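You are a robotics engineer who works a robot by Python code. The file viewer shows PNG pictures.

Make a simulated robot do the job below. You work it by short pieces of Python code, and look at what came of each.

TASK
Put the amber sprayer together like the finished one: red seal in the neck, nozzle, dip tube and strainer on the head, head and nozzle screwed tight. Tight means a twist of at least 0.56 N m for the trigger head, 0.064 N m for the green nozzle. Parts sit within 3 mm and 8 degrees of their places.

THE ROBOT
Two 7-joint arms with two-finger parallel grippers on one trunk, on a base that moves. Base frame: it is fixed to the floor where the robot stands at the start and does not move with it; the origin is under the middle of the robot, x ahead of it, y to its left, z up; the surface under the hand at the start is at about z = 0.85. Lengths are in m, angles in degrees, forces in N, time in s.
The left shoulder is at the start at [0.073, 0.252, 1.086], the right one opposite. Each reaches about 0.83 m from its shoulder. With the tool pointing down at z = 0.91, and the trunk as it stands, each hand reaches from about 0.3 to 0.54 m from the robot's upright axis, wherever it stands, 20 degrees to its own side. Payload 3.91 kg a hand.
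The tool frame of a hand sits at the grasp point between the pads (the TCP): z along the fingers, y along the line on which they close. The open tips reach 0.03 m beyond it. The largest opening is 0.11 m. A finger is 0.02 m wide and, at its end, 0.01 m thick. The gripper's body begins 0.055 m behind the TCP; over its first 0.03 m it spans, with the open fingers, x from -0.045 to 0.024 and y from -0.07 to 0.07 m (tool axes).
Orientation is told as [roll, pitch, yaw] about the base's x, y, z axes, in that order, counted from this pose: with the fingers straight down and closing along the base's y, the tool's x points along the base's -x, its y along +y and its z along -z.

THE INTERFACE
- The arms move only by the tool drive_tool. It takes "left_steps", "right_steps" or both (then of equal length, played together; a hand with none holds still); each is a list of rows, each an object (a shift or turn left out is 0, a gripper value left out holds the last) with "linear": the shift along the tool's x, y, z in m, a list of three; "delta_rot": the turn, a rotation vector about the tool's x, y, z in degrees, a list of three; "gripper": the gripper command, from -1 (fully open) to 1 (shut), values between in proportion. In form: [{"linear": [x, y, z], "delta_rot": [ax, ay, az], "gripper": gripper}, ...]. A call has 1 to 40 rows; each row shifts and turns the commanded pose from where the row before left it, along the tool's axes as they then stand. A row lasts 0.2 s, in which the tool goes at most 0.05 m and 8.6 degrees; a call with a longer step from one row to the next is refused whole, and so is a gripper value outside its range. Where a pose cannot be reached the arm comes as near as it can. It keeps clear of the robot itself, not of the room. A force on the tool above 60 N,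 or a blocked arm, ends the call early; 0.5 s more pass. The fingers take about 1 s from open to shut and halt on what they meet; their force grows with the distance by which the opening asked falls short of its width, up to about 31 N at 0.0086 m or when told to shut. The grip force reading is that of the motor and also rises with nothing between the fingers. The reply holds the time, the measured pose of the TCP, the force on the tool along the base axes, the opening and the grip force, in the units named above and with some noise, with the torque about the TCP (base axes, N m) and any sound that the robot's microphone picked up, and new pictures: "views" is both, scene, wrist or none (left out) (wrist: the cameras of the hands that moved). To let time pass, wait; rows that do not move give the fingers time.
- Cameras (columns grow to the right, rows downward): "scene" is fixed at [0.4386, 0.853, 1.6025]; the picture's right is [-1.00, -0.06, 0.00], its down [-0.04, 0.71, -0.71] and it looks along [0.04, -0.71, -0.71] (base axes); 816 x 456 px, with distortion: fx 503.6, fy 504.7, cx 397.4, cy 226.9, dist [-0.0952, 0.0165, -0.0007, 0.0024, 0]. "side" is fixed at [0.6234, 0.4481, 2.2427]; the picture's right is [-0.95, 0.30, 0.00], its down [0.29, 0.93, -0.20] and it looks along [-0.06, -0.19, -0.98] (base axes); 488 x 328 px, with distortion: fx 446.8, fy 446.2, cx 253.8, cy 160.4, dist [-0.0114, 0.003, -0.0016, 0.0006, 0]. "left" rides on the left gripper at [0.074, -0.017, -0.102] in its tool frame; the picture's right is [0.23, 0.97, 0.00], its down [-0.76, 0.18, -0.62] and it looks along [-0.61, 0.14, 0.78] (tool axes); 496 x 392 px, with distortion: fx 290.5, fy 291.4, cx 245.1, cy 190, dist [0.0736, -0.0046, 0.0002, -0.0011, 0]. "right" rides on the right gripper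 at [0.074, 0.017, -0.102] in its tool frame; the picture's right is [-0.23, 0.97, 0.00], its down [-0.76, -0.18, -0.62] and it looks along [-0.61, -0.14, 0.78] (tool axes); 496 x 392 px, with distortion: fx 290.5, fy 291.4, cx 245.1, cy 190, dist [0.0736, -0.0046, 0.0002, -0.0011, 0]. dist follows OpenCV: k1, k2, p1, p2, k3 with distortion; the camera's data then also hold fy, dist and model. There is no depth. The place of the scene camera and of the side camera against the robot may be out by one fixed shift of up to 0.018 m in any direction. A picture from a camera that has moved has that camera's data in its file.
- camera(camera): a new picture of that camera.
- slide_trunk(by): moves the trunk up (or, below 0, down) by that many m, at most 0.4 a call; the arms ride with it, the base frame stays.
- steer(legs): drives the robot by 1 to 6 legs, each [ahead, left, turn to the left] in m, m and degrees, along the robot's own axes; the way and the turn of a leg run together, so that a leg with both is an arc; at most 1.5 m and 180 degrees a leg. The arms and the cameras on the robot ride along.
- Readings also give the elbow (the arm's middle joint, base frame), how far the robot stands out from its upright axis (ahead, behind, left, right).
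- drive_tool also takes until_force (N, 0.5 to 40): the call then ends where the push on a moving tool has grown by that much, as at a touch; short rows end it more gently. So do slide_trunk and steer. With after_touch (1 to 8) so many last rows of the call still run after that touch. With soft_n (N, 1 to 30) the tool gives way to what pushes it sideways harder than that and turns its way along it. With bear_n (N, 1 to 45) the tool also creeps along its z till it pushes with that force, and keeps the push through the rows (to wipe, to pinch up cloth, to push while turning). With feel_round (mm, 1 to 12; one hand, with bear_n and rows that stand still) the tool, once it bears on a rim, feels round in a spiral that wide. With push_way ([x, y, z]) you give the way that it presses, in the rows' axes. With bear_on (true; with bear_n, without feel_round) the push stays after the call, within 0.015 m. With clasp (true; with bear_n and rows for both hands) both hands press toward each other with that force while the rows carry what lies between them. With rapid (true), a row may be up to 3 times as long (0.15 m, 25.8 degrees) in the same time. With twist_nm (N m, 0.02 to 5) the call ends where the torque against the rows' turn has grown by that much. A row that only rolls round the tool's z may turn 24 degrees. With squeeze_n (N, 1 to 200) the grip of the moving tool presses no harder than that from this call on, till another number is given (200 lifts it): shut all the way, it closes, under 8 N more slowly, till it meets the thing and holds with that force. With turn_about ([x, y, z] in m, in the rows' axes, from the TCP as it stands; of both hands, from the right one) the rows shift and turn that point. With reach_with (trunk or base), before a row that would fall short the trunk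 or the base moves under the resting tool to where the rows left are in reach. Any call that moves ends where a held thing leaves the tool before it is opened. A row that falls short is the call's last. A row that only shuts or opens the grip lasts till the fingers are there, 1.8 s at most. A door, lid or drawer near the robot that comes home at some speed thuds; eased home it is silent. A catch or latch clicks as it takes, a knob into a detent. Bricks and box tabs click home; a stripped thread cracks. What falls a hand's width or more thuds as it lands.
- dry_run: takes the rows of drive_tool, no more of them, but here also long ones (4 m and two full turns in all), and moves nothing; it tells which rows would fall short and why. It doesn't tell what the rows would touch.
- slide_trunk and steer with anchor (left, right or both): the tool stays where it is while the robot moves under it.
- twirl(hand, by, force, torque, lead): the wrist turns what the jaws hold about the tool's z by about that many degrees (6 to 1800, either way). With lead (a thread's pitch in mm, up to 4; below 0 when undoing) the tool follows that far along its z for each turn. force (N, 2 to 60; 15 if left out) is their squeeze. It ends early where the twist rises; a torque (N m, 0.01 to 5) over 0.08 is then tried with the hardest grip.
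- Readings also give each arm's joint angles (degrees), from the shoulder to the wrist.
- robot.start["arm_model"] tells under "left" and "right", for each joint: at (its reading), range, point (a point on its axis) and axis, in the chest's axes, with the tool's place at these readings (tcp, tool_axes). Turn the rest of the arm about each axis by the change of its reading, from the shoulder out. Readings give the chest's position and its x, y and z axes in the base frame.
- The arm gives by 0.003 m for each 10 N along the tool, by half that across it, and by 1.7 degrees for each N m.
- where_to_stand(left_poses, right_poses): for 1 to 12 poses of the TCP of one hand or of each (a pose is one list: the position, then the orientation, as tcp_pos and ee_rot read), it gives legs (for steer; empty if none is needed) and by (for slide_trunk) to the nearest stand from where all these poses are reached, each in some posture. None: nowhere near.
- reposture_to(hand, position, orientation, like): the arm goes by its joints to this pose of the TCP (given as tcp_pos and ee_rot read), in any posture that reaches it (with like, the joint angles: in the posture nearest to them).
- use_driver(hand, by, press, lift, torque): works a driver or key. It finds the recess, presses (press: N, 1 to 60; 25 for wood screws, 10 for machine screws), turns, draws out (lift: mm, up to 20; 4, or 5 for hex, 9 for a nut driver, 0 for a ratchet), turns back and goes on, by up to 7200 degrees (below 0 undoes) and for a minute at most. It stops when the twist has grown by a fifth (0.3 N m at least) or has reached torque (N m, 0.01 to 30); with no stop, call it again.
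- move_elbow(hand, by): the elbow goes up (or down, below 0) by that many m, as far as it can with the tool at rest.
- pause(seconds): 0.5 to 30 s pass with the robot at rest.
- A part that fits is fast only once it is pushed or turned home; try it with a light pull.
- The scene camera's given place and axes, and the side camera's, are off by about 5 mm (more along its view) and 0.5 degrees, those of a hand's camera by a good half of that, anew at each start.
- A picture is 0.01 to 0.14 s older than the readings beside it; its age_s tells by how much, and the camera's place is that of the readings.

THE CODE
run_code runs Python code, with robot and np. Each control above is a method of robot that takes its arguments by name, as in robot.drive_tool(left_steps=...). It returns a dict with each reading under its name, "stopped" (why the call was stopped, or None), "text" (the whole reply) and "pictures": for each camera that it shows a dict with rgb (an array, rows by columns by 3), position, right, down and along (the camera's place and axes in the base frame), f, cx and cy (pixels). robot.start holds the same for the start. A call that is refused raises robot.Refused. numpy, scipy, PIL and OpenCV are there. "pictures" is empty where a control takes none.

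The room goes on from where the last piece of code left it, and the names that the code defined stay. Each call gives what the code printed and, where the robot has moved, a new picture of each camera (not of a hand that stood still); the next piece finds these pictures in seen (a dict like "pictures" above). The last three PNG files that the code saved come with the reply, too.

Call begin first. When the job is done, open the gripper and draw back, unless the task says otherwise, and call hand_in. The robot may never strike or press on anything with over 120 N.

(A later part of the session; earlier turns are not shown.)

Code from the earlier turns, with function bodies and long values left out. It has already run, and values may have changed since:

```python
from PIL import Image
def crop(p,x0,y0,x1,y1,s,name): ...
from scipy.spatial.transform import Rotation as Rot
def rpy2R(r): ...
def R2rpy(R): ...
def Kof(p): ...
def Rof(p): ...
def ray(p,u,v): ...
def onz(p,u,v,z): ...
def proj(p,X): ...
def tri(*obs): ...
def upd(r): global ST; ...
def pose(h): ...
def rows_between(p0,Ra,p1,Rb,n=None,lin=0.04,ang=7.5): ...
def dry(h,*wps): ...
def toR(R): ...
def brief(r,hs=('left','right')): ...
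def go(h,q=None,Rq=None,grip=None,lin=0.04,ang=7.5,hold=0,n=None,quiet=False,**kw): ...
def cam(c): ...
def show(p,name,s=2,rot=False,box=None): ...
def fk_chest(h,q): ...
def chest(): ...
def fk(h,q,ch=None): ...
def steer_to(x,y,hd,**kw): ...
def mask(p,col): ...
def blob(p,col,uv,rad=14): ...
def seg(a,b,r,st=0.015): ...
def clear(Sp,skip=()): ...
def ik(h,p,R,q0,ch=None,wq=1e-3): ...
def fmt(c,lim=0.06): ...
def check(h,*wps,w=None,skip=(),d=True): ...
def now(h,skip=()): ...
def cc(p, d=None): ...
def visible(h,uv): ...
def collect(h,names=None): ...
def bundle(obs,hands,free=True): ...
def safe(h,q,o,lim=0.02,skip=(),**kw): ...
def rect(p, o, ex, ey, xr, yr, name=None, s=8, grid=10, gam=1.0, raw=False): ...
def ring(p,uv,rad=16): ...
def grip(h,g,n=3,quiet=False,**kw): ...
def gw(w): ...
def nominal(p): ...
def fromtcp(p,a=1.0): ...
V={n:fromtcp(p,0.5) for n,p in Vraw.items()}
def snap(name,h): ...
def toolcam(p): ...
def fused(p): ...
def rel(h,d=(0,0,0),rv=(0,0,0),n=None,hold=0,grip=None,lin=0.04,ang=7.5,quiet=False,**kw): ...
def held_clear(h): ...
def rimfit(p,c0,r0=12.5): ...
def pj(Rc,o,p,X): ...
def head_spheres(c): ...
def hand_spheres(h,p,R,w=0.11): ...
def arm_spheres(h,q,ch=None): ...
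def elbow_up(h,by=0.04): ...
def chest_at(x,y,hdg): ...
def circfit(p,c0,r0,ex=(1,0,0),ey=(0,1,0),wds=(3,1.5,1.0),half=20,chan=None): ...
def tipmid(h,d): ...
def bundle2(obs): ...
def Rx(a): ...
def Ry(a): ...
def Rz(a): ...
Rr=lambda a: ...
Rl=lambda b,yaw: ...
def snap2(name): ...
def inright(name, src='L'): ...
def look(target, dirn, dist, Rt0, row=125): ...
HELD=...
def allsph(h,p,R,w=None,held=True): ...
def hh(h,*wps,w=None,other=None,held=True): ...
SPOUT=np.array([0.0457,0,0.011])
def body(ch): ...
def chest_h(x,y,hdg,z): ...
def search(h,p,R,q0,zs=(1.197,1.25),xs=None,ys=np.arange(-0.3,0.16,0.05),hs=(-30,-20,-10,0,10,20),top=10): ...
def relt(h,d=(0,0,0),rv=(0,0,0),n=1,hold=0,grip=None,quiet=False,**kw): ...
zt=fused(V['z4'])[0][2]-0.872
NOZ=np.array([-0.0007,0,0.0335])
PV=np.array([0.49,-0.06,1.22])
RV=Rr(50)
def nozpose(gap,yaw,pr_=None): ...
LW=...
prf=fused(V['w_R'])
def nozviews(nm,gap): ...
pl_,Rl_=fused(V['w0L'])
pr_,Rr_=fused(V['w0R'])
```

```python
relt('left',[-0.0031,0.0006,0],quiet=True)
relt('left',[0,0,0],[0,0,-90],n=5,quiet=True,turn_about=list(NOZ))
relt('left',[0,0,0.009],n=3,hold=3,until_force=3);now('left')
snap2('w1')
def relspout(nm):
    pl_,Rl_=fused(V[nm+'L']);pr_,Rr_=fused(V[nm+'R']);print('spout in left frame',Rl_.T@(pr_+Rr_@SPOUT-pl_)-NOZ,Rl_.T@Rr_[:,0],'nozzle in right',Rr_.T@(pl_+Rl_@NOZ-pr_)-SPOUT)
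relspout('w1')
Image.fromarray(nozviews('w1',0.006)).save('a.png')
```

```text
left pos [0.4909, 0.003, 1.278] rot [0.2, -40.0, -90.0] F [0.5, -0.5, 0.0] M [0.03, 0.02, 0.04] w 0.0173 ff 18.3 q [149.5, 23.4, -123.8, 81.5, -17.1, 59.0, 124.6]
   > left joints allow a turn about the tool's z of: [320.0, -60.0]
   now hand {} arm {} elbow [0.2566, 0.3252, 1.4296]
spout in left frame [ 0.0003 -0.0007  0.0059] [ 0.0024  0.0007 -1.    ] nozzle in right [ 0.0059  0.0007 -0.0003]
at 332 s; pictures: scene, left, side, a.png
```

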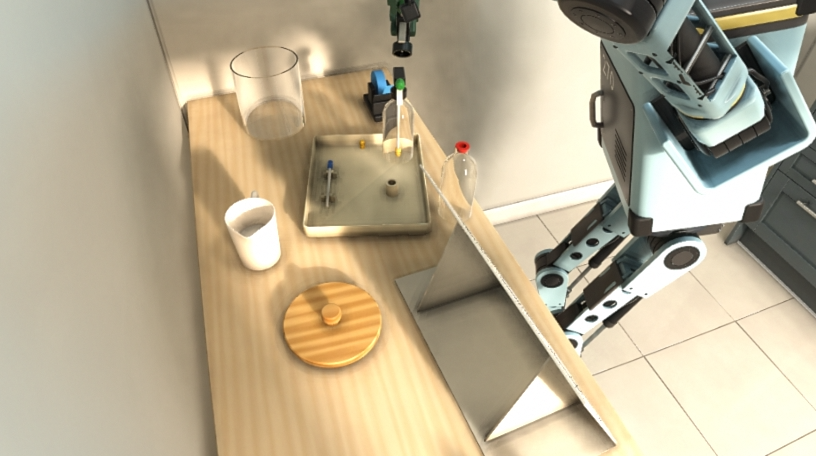

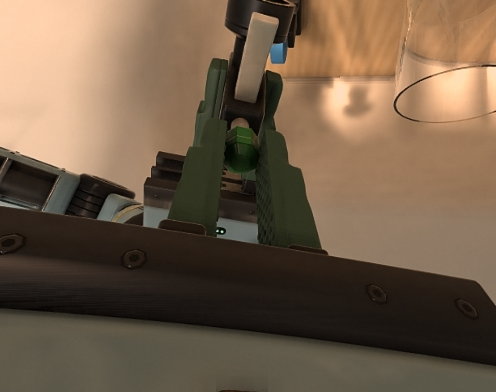

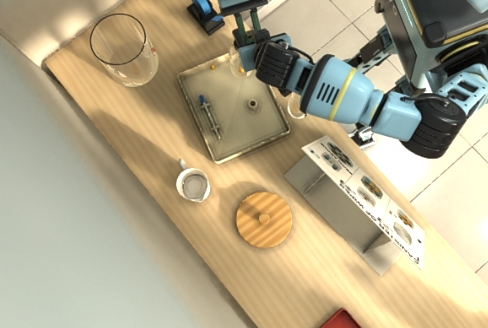

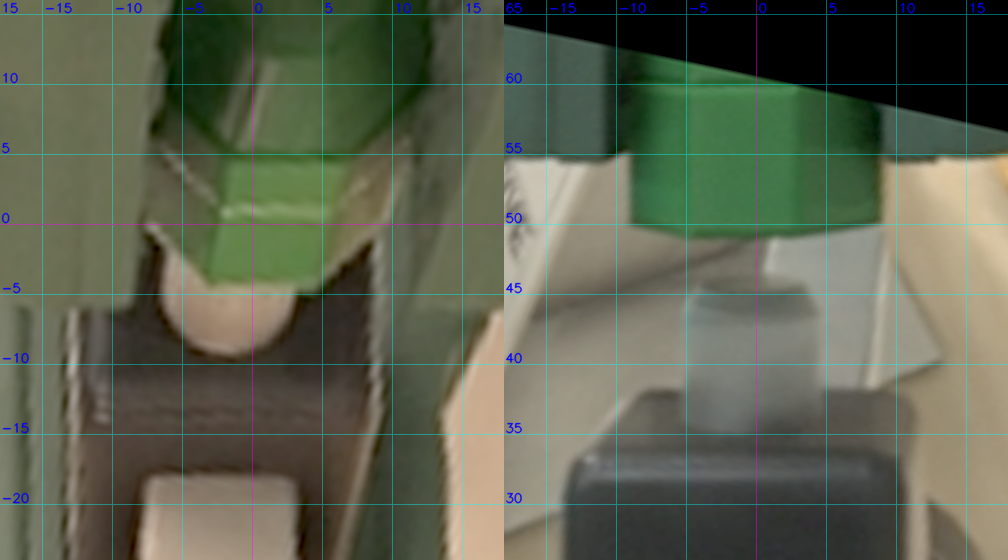

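```python
relt('left',[0.0006,-0.0007,0],quiet=True)
r=relt('left',[0,0,0.016],n=16,until_force=3)
snap2('w2');relspout('w2')
Image.fromarray(nozviews('w2',0.0)).save('a.png')
```

```text
left pos [0.4895, -0.0021, 1.2692] rot [0.0, -40.1, -90.1] F [0.1, 0.5, -0.2] M [0.07, -0.02, -0.03] w 0.0173 ff 18.2 q [148.9, 22.8, -123.8, 82.3, -17.4, 57.5, 124.9]
STOPPED stopped in row 14 (left hand): the force on the tool changed by as much as was asked; the commanded pose now lies on the row's line, as far along as the tool got
   > left joints allow a turn about the tool's z of: [320.0, -60.0]
   > stopped in row 14 (left hand): the force on the tool changed by as much as was asked; the commanded pose now lies on the row's line, as far along as the tool got
spout in left frame [-0.0019  0.0012 -0.0044] [-0.0001 -0.0017 -1.    ] nozzle in right [-0.0044 -0.0012  0.0019]
at 336 s; pictures: scene, left, side, a.png
```

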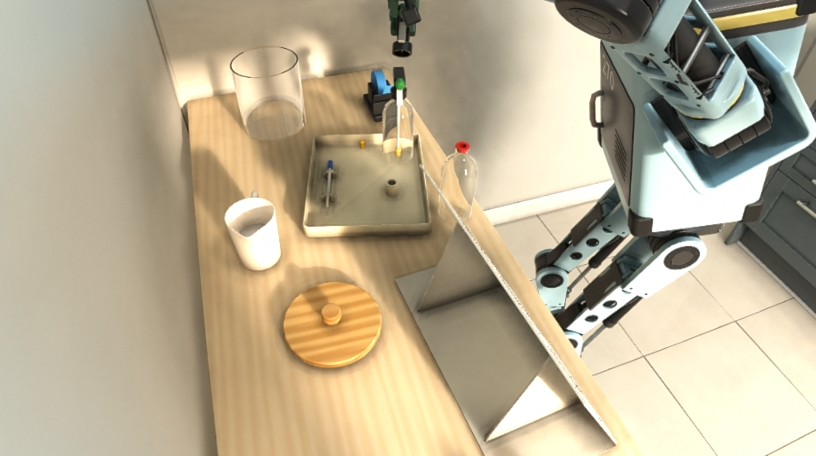

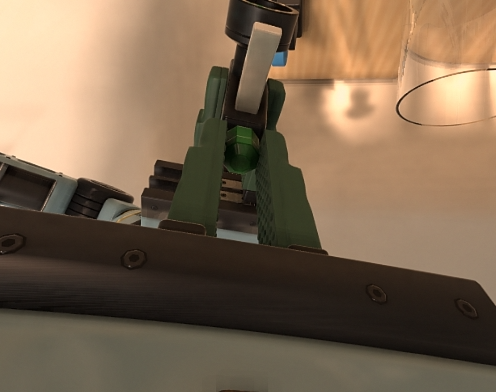

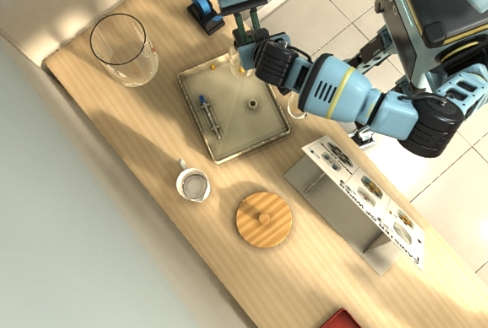

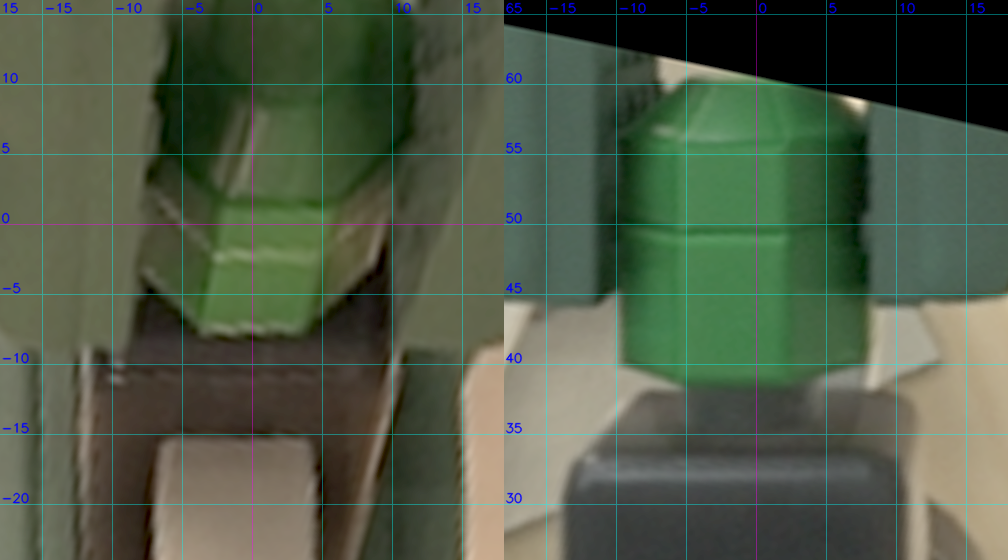

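```python
def axial(h='left',n=6):
    # mean torque about the tool's z and force along it, from several readings
    M=[];F=[];Mo=[];o='right' if h=='left' else 'left'
    for i in range(n):
        r=upd(robot.pause(seconds=0.5));M.append(r[h+'_moment']);F.append(r[h+'_mean force']);Mo.append(r[o+'_moment'])
    R=pose(h)[1];M=np.array(M)@R;F=np.array(F)@R;Mo=np.array(Mo)@R
    print('   tool torque',M.mean(0).round(3),'+-',(M[:,2].std()/np.sqrt(n)).round(3),'force',F.mean(0).round(2),'other hand',Mo.mean(0).round(3));return M[:,2].mean()
r=relt('left',[0,0,0],[0,0,180],n=15,bear_n=3,twist_nm=0.07,turn_about=list(NOZ));now('left')
axial()
snap2('w3');relspout('w3')
Image.fromarray(nozviews('w3',0.0)).save('a.png')
```

```text
left pos [0.489, -0.0079, 1.271] rot [-0.3, 40.4, 89.8] F [1.0, 0.1, 3.7] M [-0.03, -0.01, 0.0] w 0.0173 ff 18.3 q [124.2, 28.2, -84.3, 82.3, -54.2, 71.5, -32.8]
   > left joints allow a turn about the tool's z of: [140.0, -240.0]
   now hand {} arm {} elbow [0.3089, 0.3475, 1.3224]
   tool torque [-0.015  0.048 -0.022] +- 0.007 force [ 3.1  -0.7  -3.52] other hand [0.035 0.227 0.009]
spout in left frame [-0.0025 -0.0009 -0.0064] [ 0.0011 -0.003  -1.    ] nozzle in right [-0.0064 -0.0009 -0.0025]
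at 343 s; pictures: scene, left, side, a.png
```

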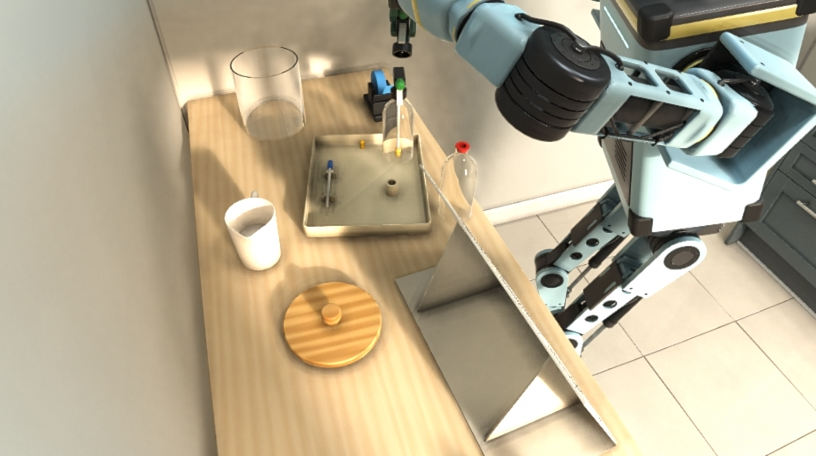

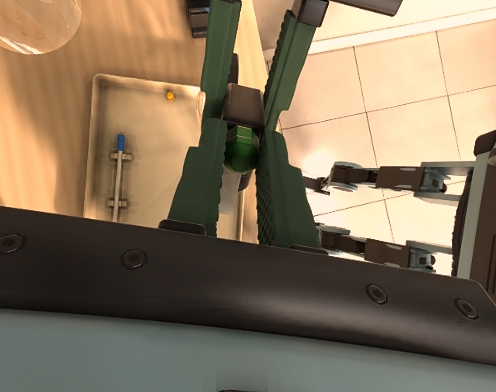

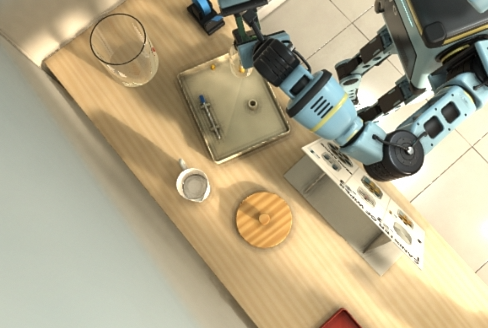

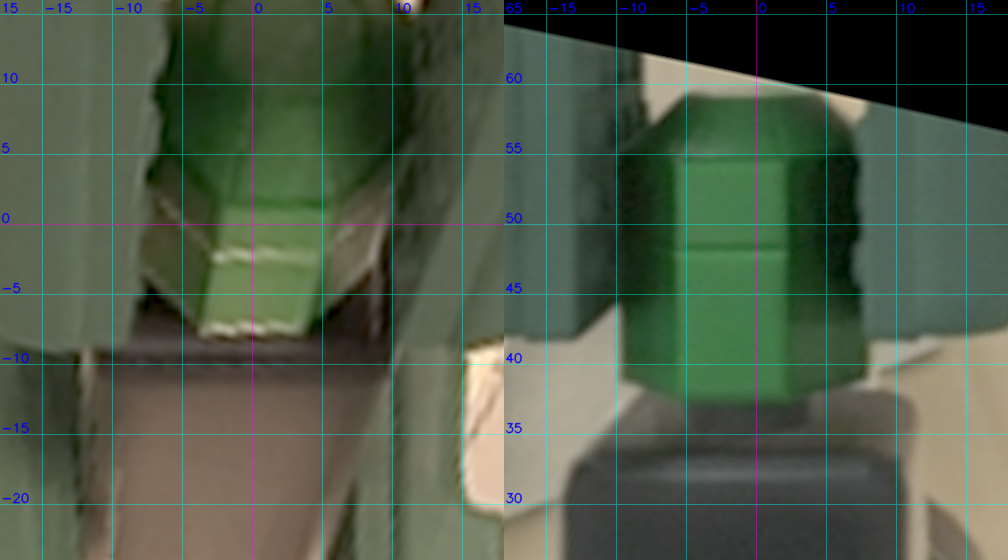

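```python
relt('left',[0.0009,-0.0002,-0.0003],quiet=True)
r=relt('left',[0,0,0],[0,0,120],n=12,bear_n=2.5,twist_nm=0.07,turn_about=[-0.0003,0,0.03]);now('left')
axial()
snap2('w4');relspout('w4')
Image.fromarray(nozviews('w4',0.0)).save('a.png')
```

```text
left pos [0.4882, -0.0053, 1.2699] rot [-36.0, -18.7, -24.1] F [-3.4, 2.8, 1.4] M [0.06, 0.07, -0.04] w 0.0173 ff 18.3 q [112.8, 25.4, -66.3, 82.1, -67.5, 82.0, -147.4]
   > left joints allow a turn about the tool's z of: [20.0, -360.0]
   now hand {} arm {} elbow [0.3231, 0.3372, 1.2749]
   tool torque [ 0.024  0.102 -0.007] +- 0.009 force [ 3.6  -0.44 -2.24] other hand [0.032 0.128 0.025]
spout in left frame [-0.0016  0.0012 -0.005 ] [-0.0014  0.0031 -1.    ] nozzle in right [-0.005  -0.002  -0.0003]
at 349 s; pictures: scene, left, side, a.png
```

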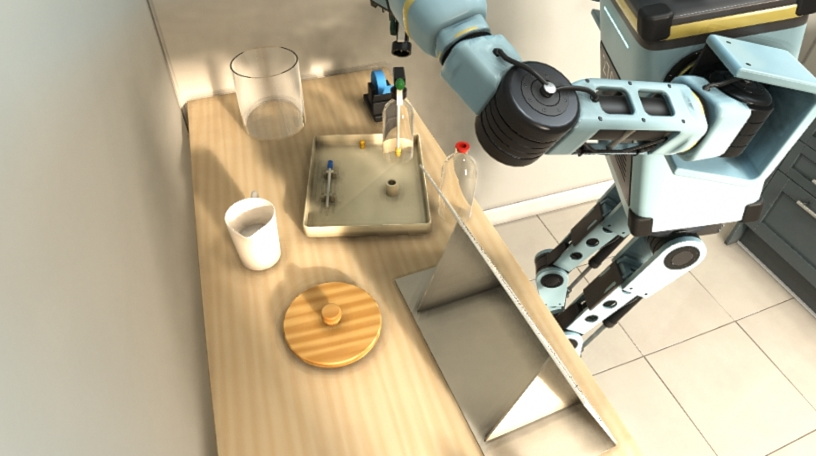

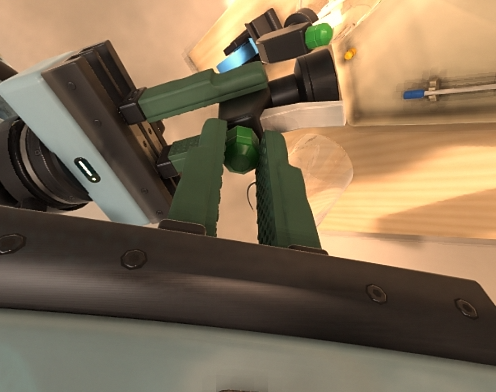

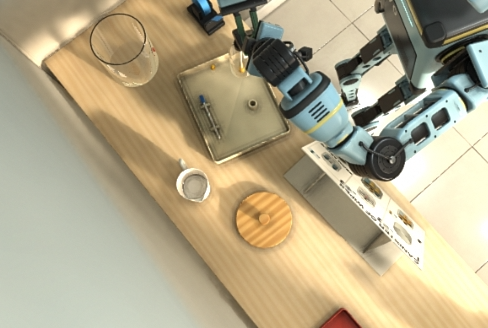

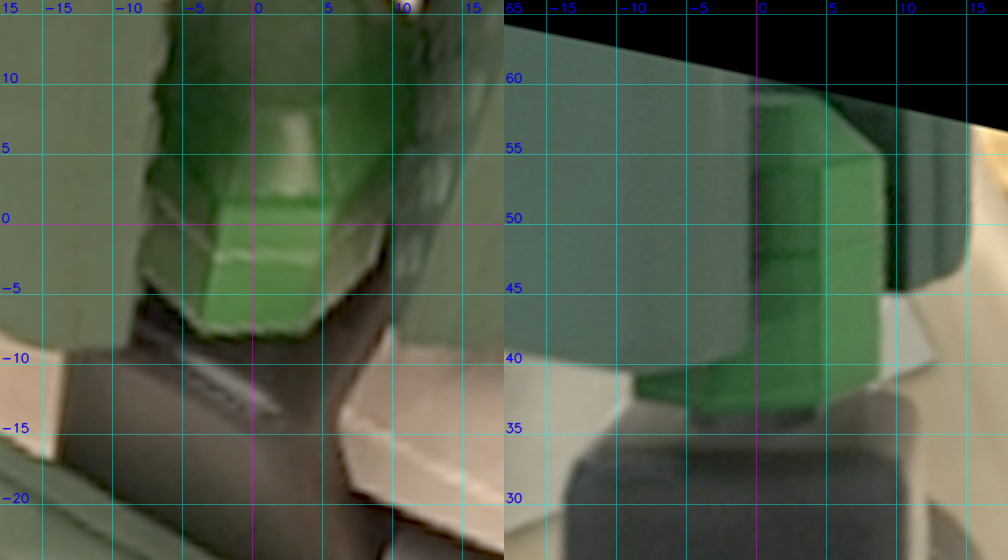

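```python
grip('left',gw(0.032),2)
snap2('w5')
relt('left',[0,0,0],[0,0,-270],n=14,hold=2);now('left')
snap2('w6');relspout('w6')
Image.fromarray(np.vstack([nozviews('w5',0.0),nozviews('w6',0.0)])).save('a.png')
```

```text
left pos [0.4874, -0.004, 1.2693] rot [-35.9, -18.7, -24.1] F [-0.3, 0.7, -0.1] M [0.01, 0.03, 0.02] w 0.0324 ff 0.1 q [112.8, 25.6, -66.2, 82.4, -67.5, 82.0, -147.3]
   > left joints allow a turn about the tool's z of: [20.0, -360.0]
left pos [0.4874, -0.0066, 1.268] rot [22.9, -34.0, -127.0] F [-0.4, -0.2, 0.4] M [0.01, -0.01, 0.01] w 0.0324 ff 0.0 q [138.2, 26.8, -107.5, 82.4, -34.5, 61.5, 106.1]
   > left joints allow a turn about the tool's z of: [290.0, -90.0]
   now hand {} arm {} elbow [0.2808, 0.3427, 1.3835]
spout in left frame [ 0.0011  0.0031 -0.0066] [-0.0011 -0.0002 -1.    ] nozzle in right [-0.0066 -0.0033  0.0006]
at 354 s; pictures: scene, left, side, a.png
```

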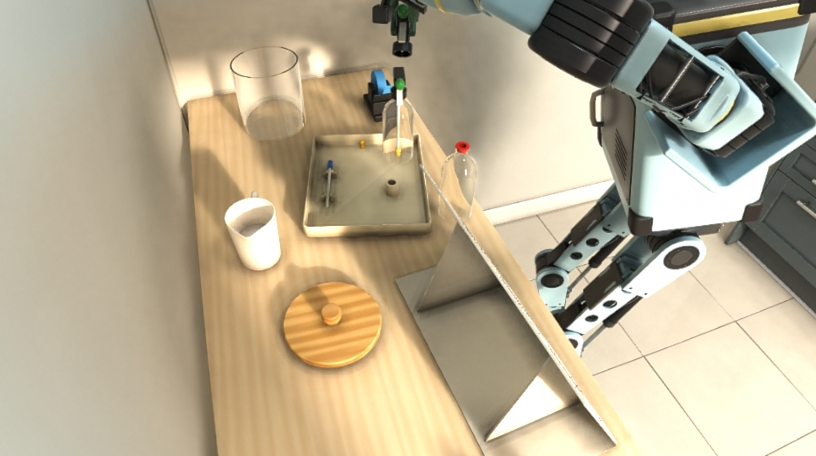

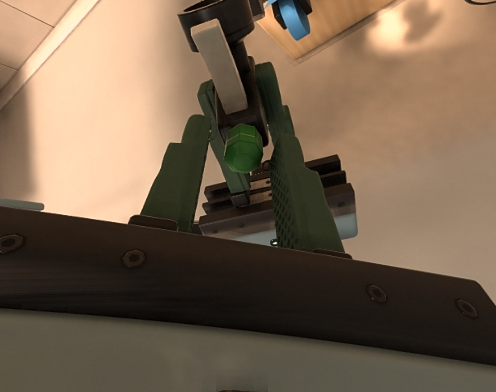

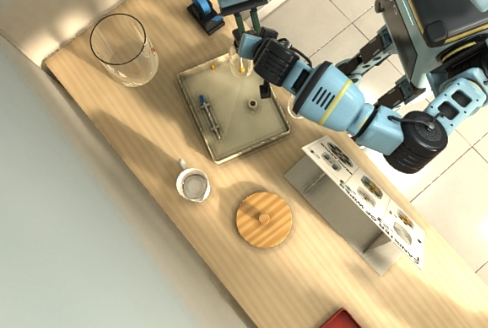

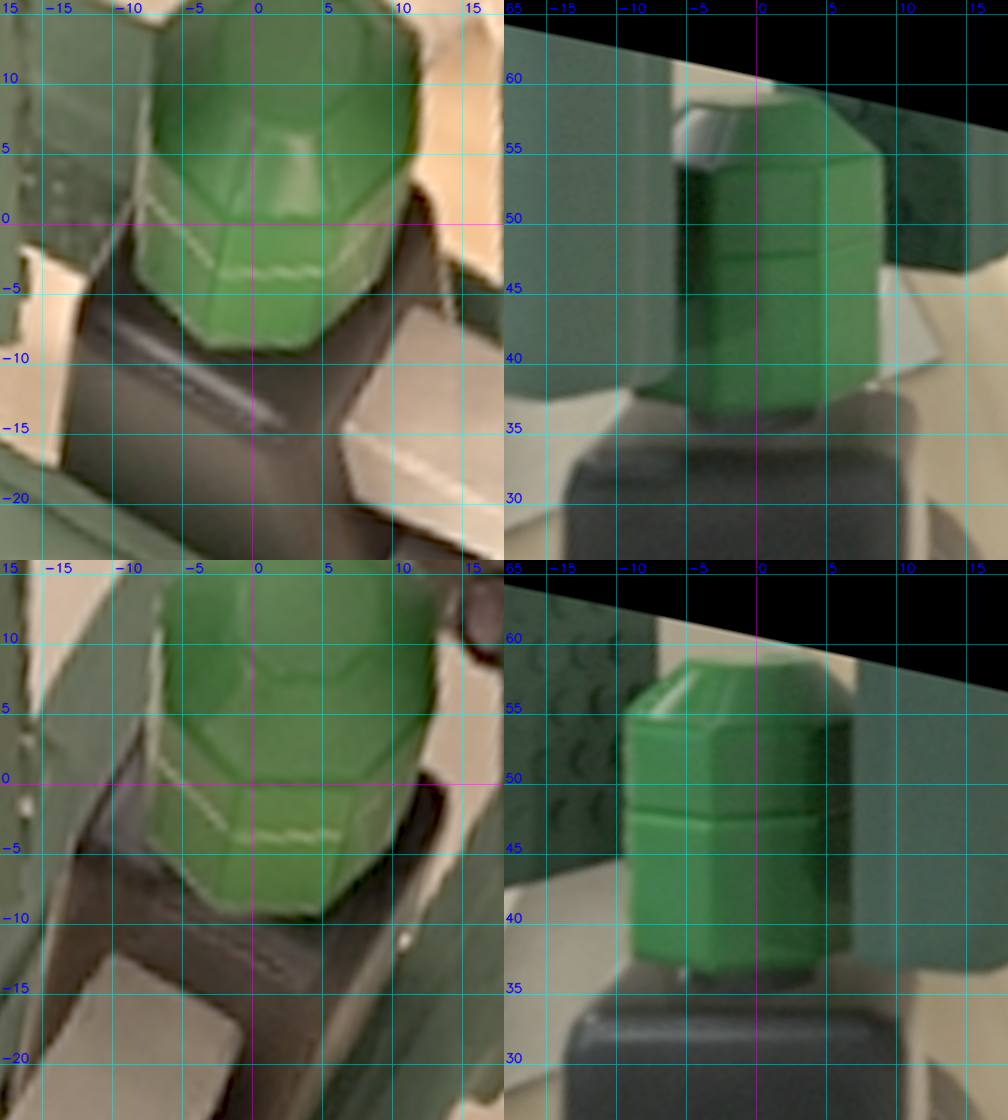

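```python
relt('left',[0.0006,0.0013,0.0003],quiet=True)
grip('left',gw(0.022),1,True);grip('left',1,2,squeeze_n=22)
axial(n=4)
r=relt('left',[0,0,0.00083],[0,0,120],n=24,twist_nm=0.05);now('left')
axial()
snap2('w7')
Image.fromarray(nozviews('w7',0.0)).save('a.png')
```

```text
left pos [0.4901, -0.0055, 1.2685] rot [22.6, -34.0, -126.5] F [-0.6, 1.5, -1.3] M [0.02, 0.02, -0.04] w 0.017 ff 18.9 q [138.2, 26.6, -107.6, 82.0, -34.6, 61.7, 106.3]
   > left joints allow a turn about the tool's z of: [290.0, -90.0]
   tool torque [ 0.073 -0.019  0.037] +- 0.011 force [ 0.21 -0.87 -0.65] other hand [ 0.025  0.058 -0.004]
left pos [0.4897, -0.0073, 1.2681] rot [22.8, 33.7, 127.3] F [1.2, -1.0, 0.3] M [-0.07, -0.01, 0.0] w 0.017 ff 18.8 q [125.3, 27.9, -85.4, 82.0, -53.4, 71.4, -2.8]
   > left joints allow a turn about the tool's z of: [170.0, -210.0]
   now hand {} arm {} elbow [0.308, 0.3479, 1.3223]
   tool torque [-0.001  0.019  0.003] +- 0.008 force [0.65 0.79 1.09] other hand [-0.031  0.04   0.003]
at 367 s; pictures: scene, left, side, a.png
```

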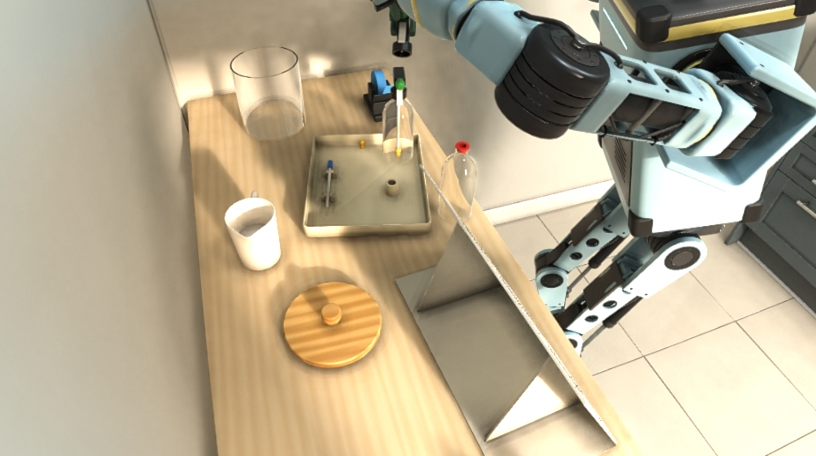

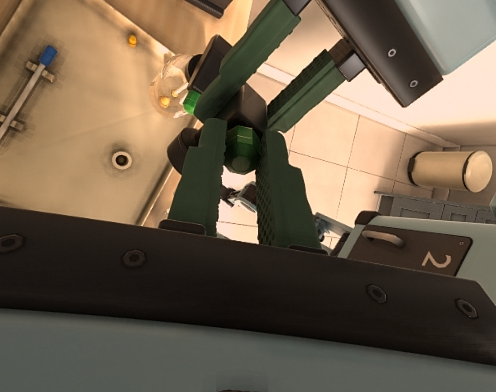

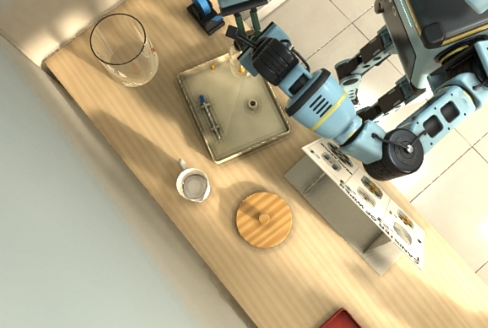

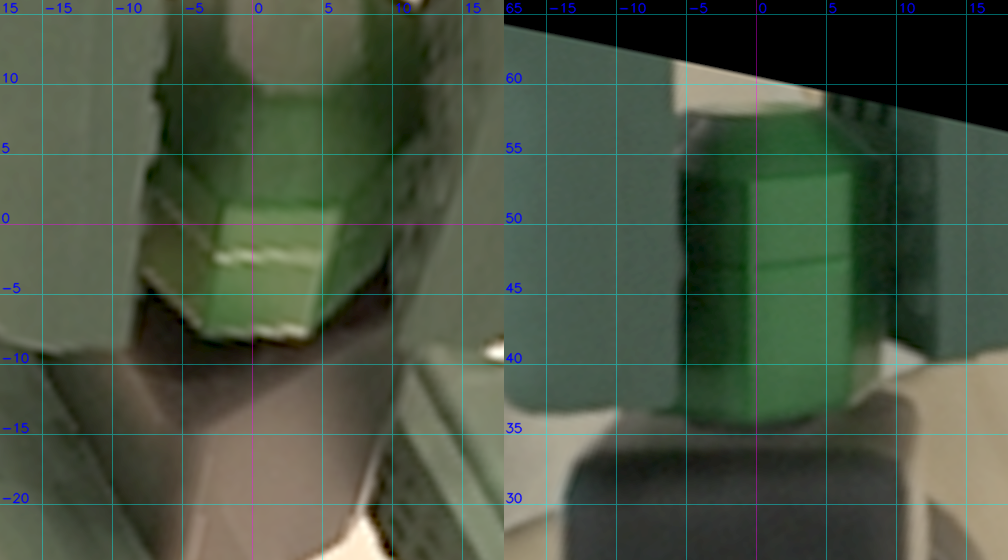

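```python
r=relt('left',[0,0,0.00083],[0,0,120],n=40,twist_nm=0.05);now('left')
axial(n=10)
snap2('w8')
Image.fromarray(nozviews('w8',0.0)).save('a.png')
```

```text
left pos [0.4892, -0.0074, 1.2677] rot [-39.9, 0.2, 0.1] F [-4.4, -2.8, -0.9] M [-0.08, 0.16, -0.09] w 0.017 ff 18.4 q [114.4, 25.6, -68.8, 81.9, -65.9, 80.5, -117.6]
   > left joints allow a turn about the tool's z of: [50.0, -330.0]
   now hand {} arm {} elbow [0.3236, 0.338, 1.2803]
   tool torque [ 0.058  0.144 -0.011] +- 0.007 force [ 3.82 -0.67  2.33] other hand [-0.035  0.132  0.052]
at 380 s; pictures: scene, left, side, a.png
```

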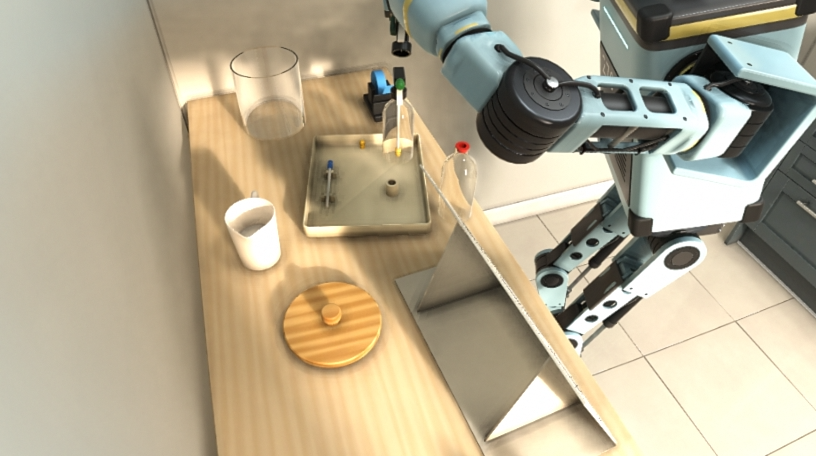

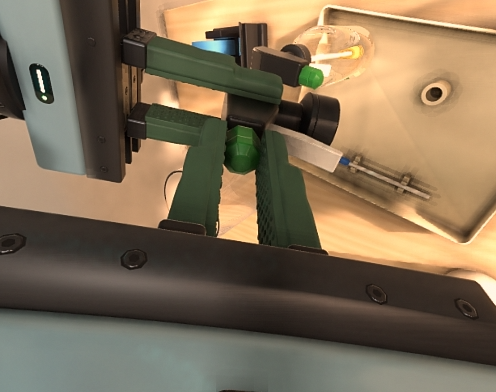

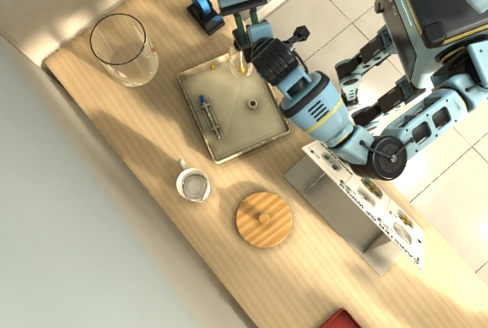

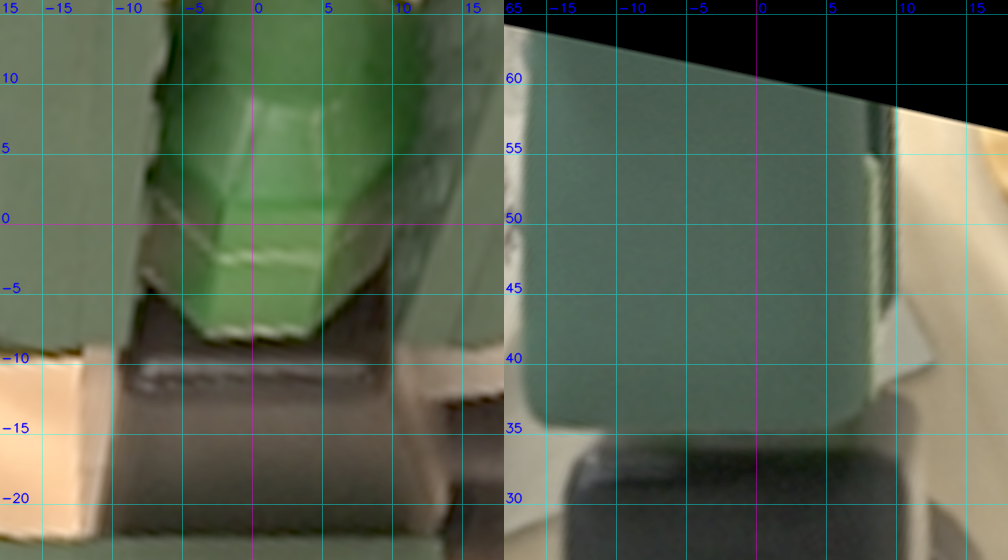

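```python
grip('left',gw(0.032),2)
relt('left',[0,0,0],[0,0,-225],n=12,hold=2);now('left')
snap2('w9');relspout('w9')
Image.fromarray(nozviews('w9',0.0)).save('a.png')
```

```text
left pos [0.4891, -0.008, 1.268] rot [-40.0, 0.1, -0.1] F [-0.4, 1.1, 0.6] M [-0.02, 0.0, 0.01] w 0.0321 ff 0.1 q [114.3, 25.7, -68.7, 82.2, -66.0, 80.3, -117.7]
   > left joints allow a turn about the tool's z of: [50.0, -330.0]
left pos [0.4898, -0.0063, 1.2706] rot [30.7, -27.2, -142.4] F [-0.2, 0.0, -0.1] M [0.01, 0.01, -0.02] w 0.0321 ff 0.1 q [137.0, 27.3, -103.4, 82.0, -38.1, 63.6, 93.6]
   > left joints allow a turn about the tool's z of: [280.0, -110.0]
   now hand {} arm {} elbow [0.288, 0.3471, 1.3748]
spout in left frame [ 0.0015  0.0004 -0.0063] [-0.0003 -0.0012 -1.    ] nozzle in right [-0.0063 -0.0014 -0.0008]
at 385 s; pictures: scene, left, side, a.png
```

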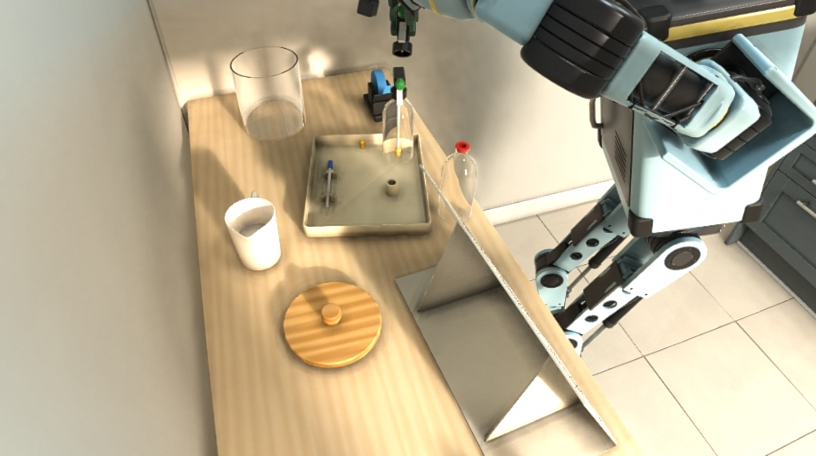

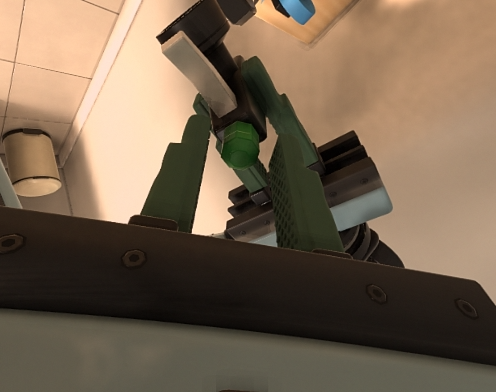

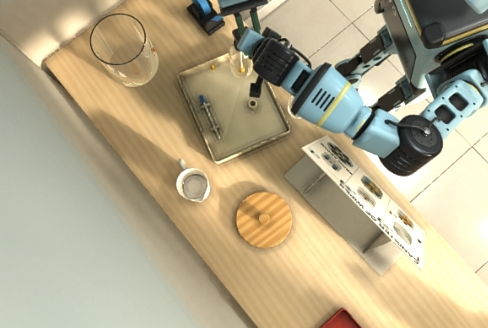

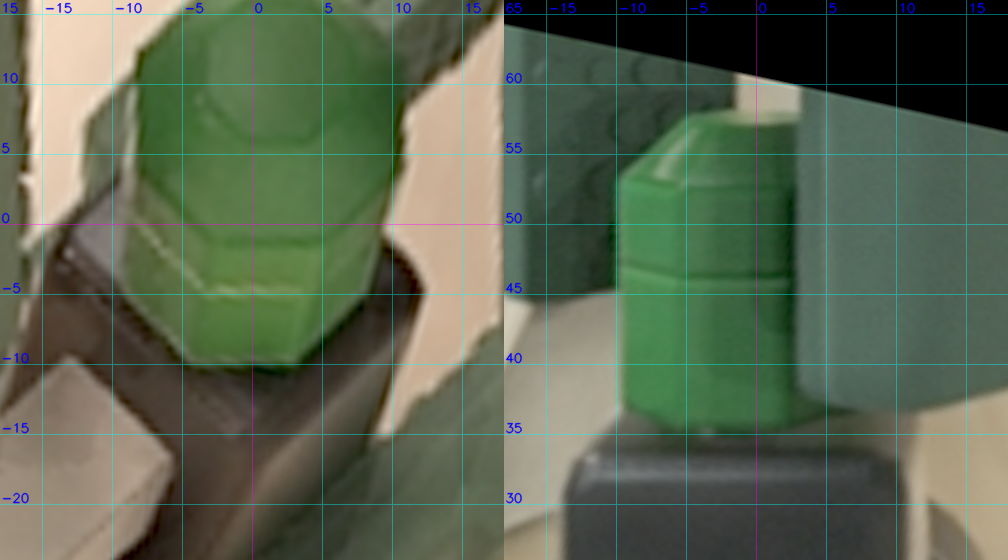

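```python
relt('left',[0.0012,-0.0009,0.0005],quiet=True)
grip('left',gw(0.022),1,True);grip('left',1,2,squeeze_n=22)
axial(n=6)
def twist_from(h,R0_): return np.degrees(Rot.from_matrix(R0_.T@pose(h)[1]).as_rotvec())
Rstart=pose('left')[1]
r=relt('left',[0,0,0.0006],[0,0,100],n=40,twist_nm=0.05);print(twist_from('left',Rstart))
axial(n=10)
snap2('w10')
Image.fromarray(nozviews('w10',0.0)).save('a.png')
```

```text
left pos [0.4919, -0.0036, 1.2675] rot [30.8, -27.0, -142.5] F [0.2, -0.9, -1.0] M [0.02, -0.02, 0.0] w 0.0173 ff 18.7 q [136.8, 27.4, -103.4, 82.1, -38.2, 63.5, 93.4]
   > left joints allow a turn about the tool's z of: [280.0, -110.0]
   tool torque [-0.012 -0.004  0.001] +- 0.012 force [0.15 0.45 0.15] other hand [-0.018  0.015 -0.002]
left pos [0.4905, -0.0083, 1.2676] rot [26.1, 31.9, 132.9] F [-1.0, -3.1, 3.2] M [-0.07, 0.04, -0.04] w 0.0173 ff 18.6 q [124.8, 28.0, -84.8, 81.9, -53.6, 71.5, 2.1]
   > left joints allow a turn about the tool's z of: [180.0, -210.0]
[-0.3112 -0.1504 99.7898]
   tool torque [-0.113  0.043 -0.025] +- 0.005 force [ 2.9   3.34 -0.33] other hand [-0.154  0.175  0.024]
at 404 s; pictures: scene, left, side, a.png
```

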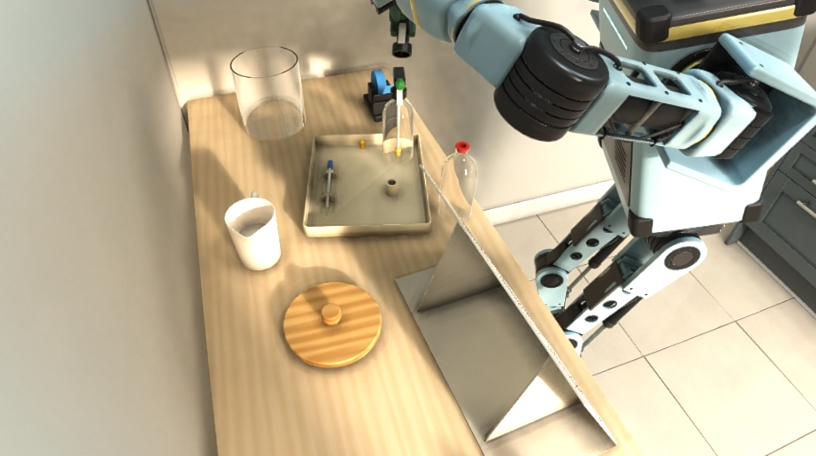

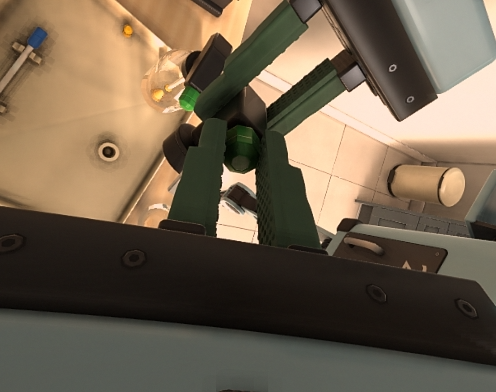

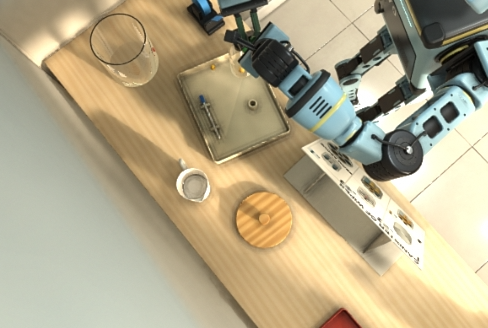

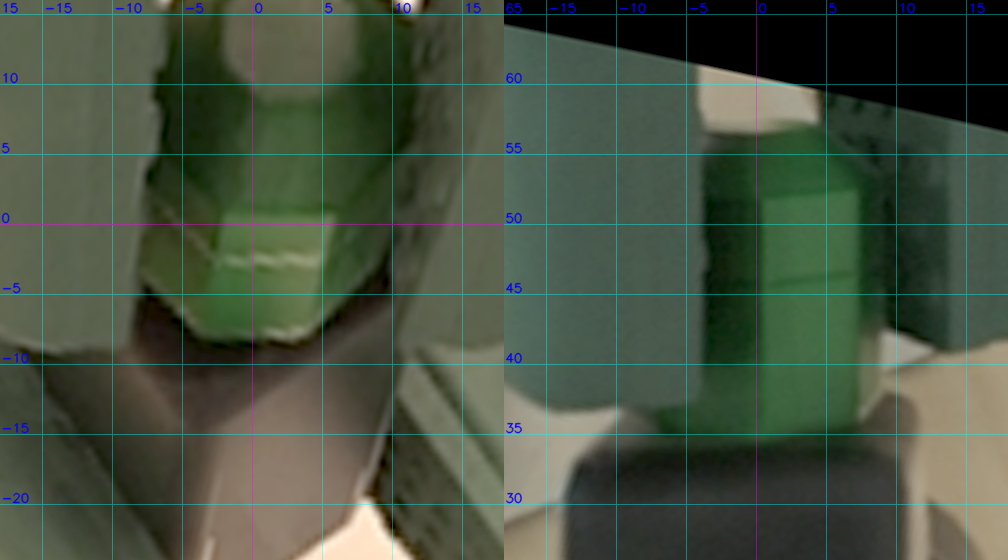

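```python
relt('left',[0.0009,0.0009,0],quiet=True)
t=axial(n=8);tot=0
while t>-0.055 and tot<110:
    r=relt('left',[0,0,0.00004],[0,0,8],n=4,twist_nm=0.08,quiet=True);tot+=8
    extra=[l for l in r['text'].split('\n') if 'sound' in l or 'heard' in l or 'stopped' in l]
    print(tot,extra,end='');t=axial(n=8)
    if r['stopped']: break
now('left')
```

```text
tool torque [-0.079  0.021  0.001] +- 0.009 force [ 1.87  2.25 -0.2 ] other hand [-0.089  0.121 -0.016]
8 []   tool torque [-0.046  0.017 -0.008] +- 0.006 force [ 1.53  1.1  -0.57] other hand [-0.061  0.106  0.022]
16 []   tool torque [-0.079  0.045 -0.001] +- 0.007 force [ 0.97  2.14 -0.15] other hand [-0.082  0.045  0.032]
24 []   tool torque [-0.04   0.061  0.001] +- 0.006 force [ 2.43  1.22 -1.05] other hand [-0.046  0.146 -0.001]
32 []   tool torque [-0.042  0.079  0.005] +- 0.006 force [2.98 2.09 0.56] other hand [-0.116  0.142  0.024]
40 []   tool torque [-0.065  0.051 -0.031] +- 0.006 force [ 2.37  1.96 -0.8 ] other hand [-0.076  0.141  0.042]
48 []   tool torque [-0.08   0.096 -0.016] +- 0.005 force [ 3.38  2.31 -0.57] other hand [-0.071  0.14   0.039]
56 []   tool torque [-0.065  0.092 -0.038] +- 0.005 force [3.98 2.56 0.47] other hand [-0.104  0.195  0.074]
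64 []   tool torque [-0.037  0.104 -0.078] +- 0.006 force [4.52 1.7  0.52] other hand [-0.094  0.227  0.102]
   now hand {} arm {} elbow [0.3146, 0.3434, 1.3]
at 450 s; pictures: scene, left, side
```

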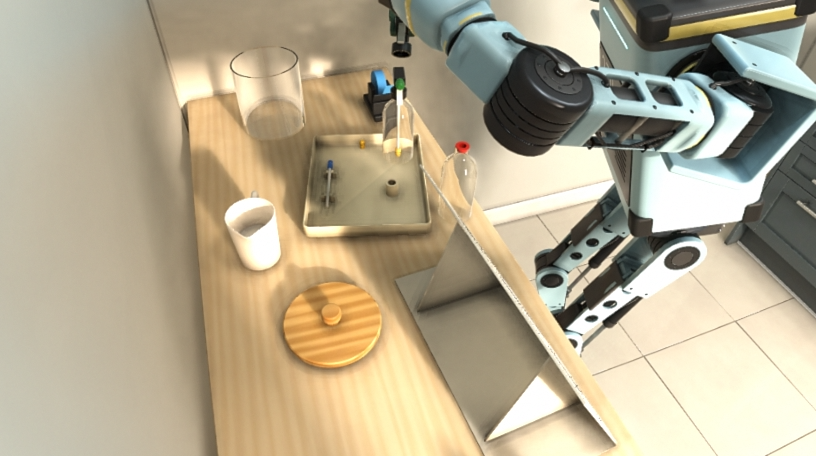

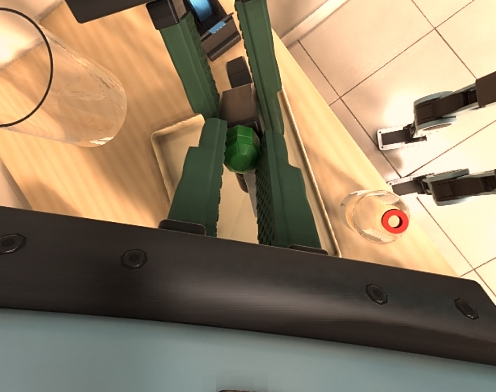

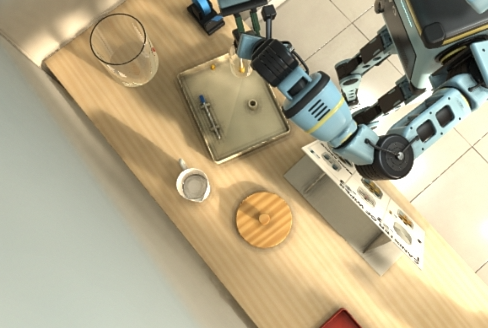

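```python
relt('left',[0.0013,0.0006,0],quiet=True)
t=axial(n=12)
for k in range(4):
    if t<-0.095: break
    r=relt('left',[0,0,0],[0,0,3],n=2,quiet=True);print(r['stopped'],[l for l in r['text'].split('\n') if 'sound' in l or 'heard' in l or 'crack' in l],end='');t=axial(n=12)
```

```text
tool torque [ 0.039  0.034 -0.057] +- 0.005 force [ 1.79 -0.49 -0.05] other hand [0.009 0.097 0.054]
None []   tool torque [-0.084  0.095 -0.07 ] +- 0.005 force [2.09 1.36 0.24] other hand [-0.008  0.073  0.095]
None []   tool torque [-0.049  0.099 -0.081] +- 0.003 force [3.09 1.33 0.98] other hand [-0.058  0.115  0.11 ]
None []   tool torque [-0.043  0.081 -0.105] +- 0.007 force [2.29 1.85 0.29] other hand [-0.068  0.098  0.133]
at 476 s; pictures: scene, left, side
```

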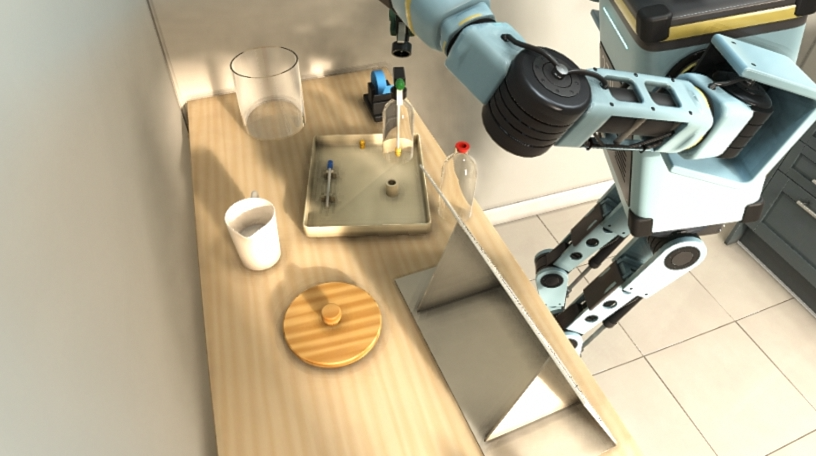

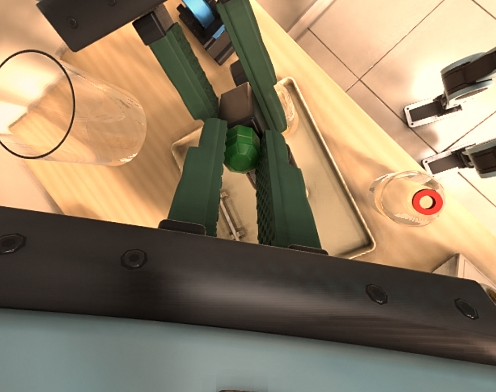

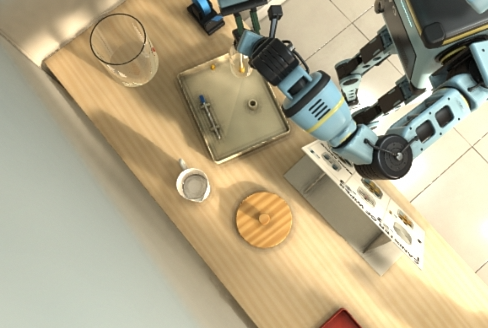

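```python
grip('left',gw(0.035),2)
axial(n=6)
relt('left',[0,0,-0.05],n=3,hold=1)
snap2('w11')
HELD['left']=np.zeros((0,4));HELD['right']=np.vstack([HELD['right'],[0.046,0,0.011,0.013]])
Image.fromarray(np.hstack([rect(toolcam(V[n]),[0,0,0.011],[0,1,0],[1,0,0],(-25,25),(-25,65),s=9,grid=5,gam=0.6) for n in('w_R','w11R')])).save('a.png')
```

```text
left pos [0.4896, -0.0076, 1.269] rot [-27.3, 30.7, 44.6] F [0.6, 0.3, -0.6] M [-0.01, 0.0, 0.0] w 0.0352 ff 0.1 q [118.0, 26.8, -74.3, 82.1, -61.7, 77.0, -67.1]
   > left joints allow a turn about the tool's z of: [110.0, -280.0]
   tool torque [ 0.004  0.012 -0.003] +- 0.006 force [-0.12 -0.16 -0.11] other hand [ 0.011  0.017 -0.003]
left pos [0.4892, 0.025, 1.3066] rot [-27.4, 30.7, 44.6] F [-1.0, 0.3, 0.1] M [-0.04, -0.01, 0.02] w 0.0352 ff 0.0 q [120.9, 28.9, -71.9, 79.0, -59.0, 82.8, -68.8]
   > left joints allow a turn about the tool's z of: [110.0, -280.0]
at 482 s; pictures: scene, left, side, a.png
```

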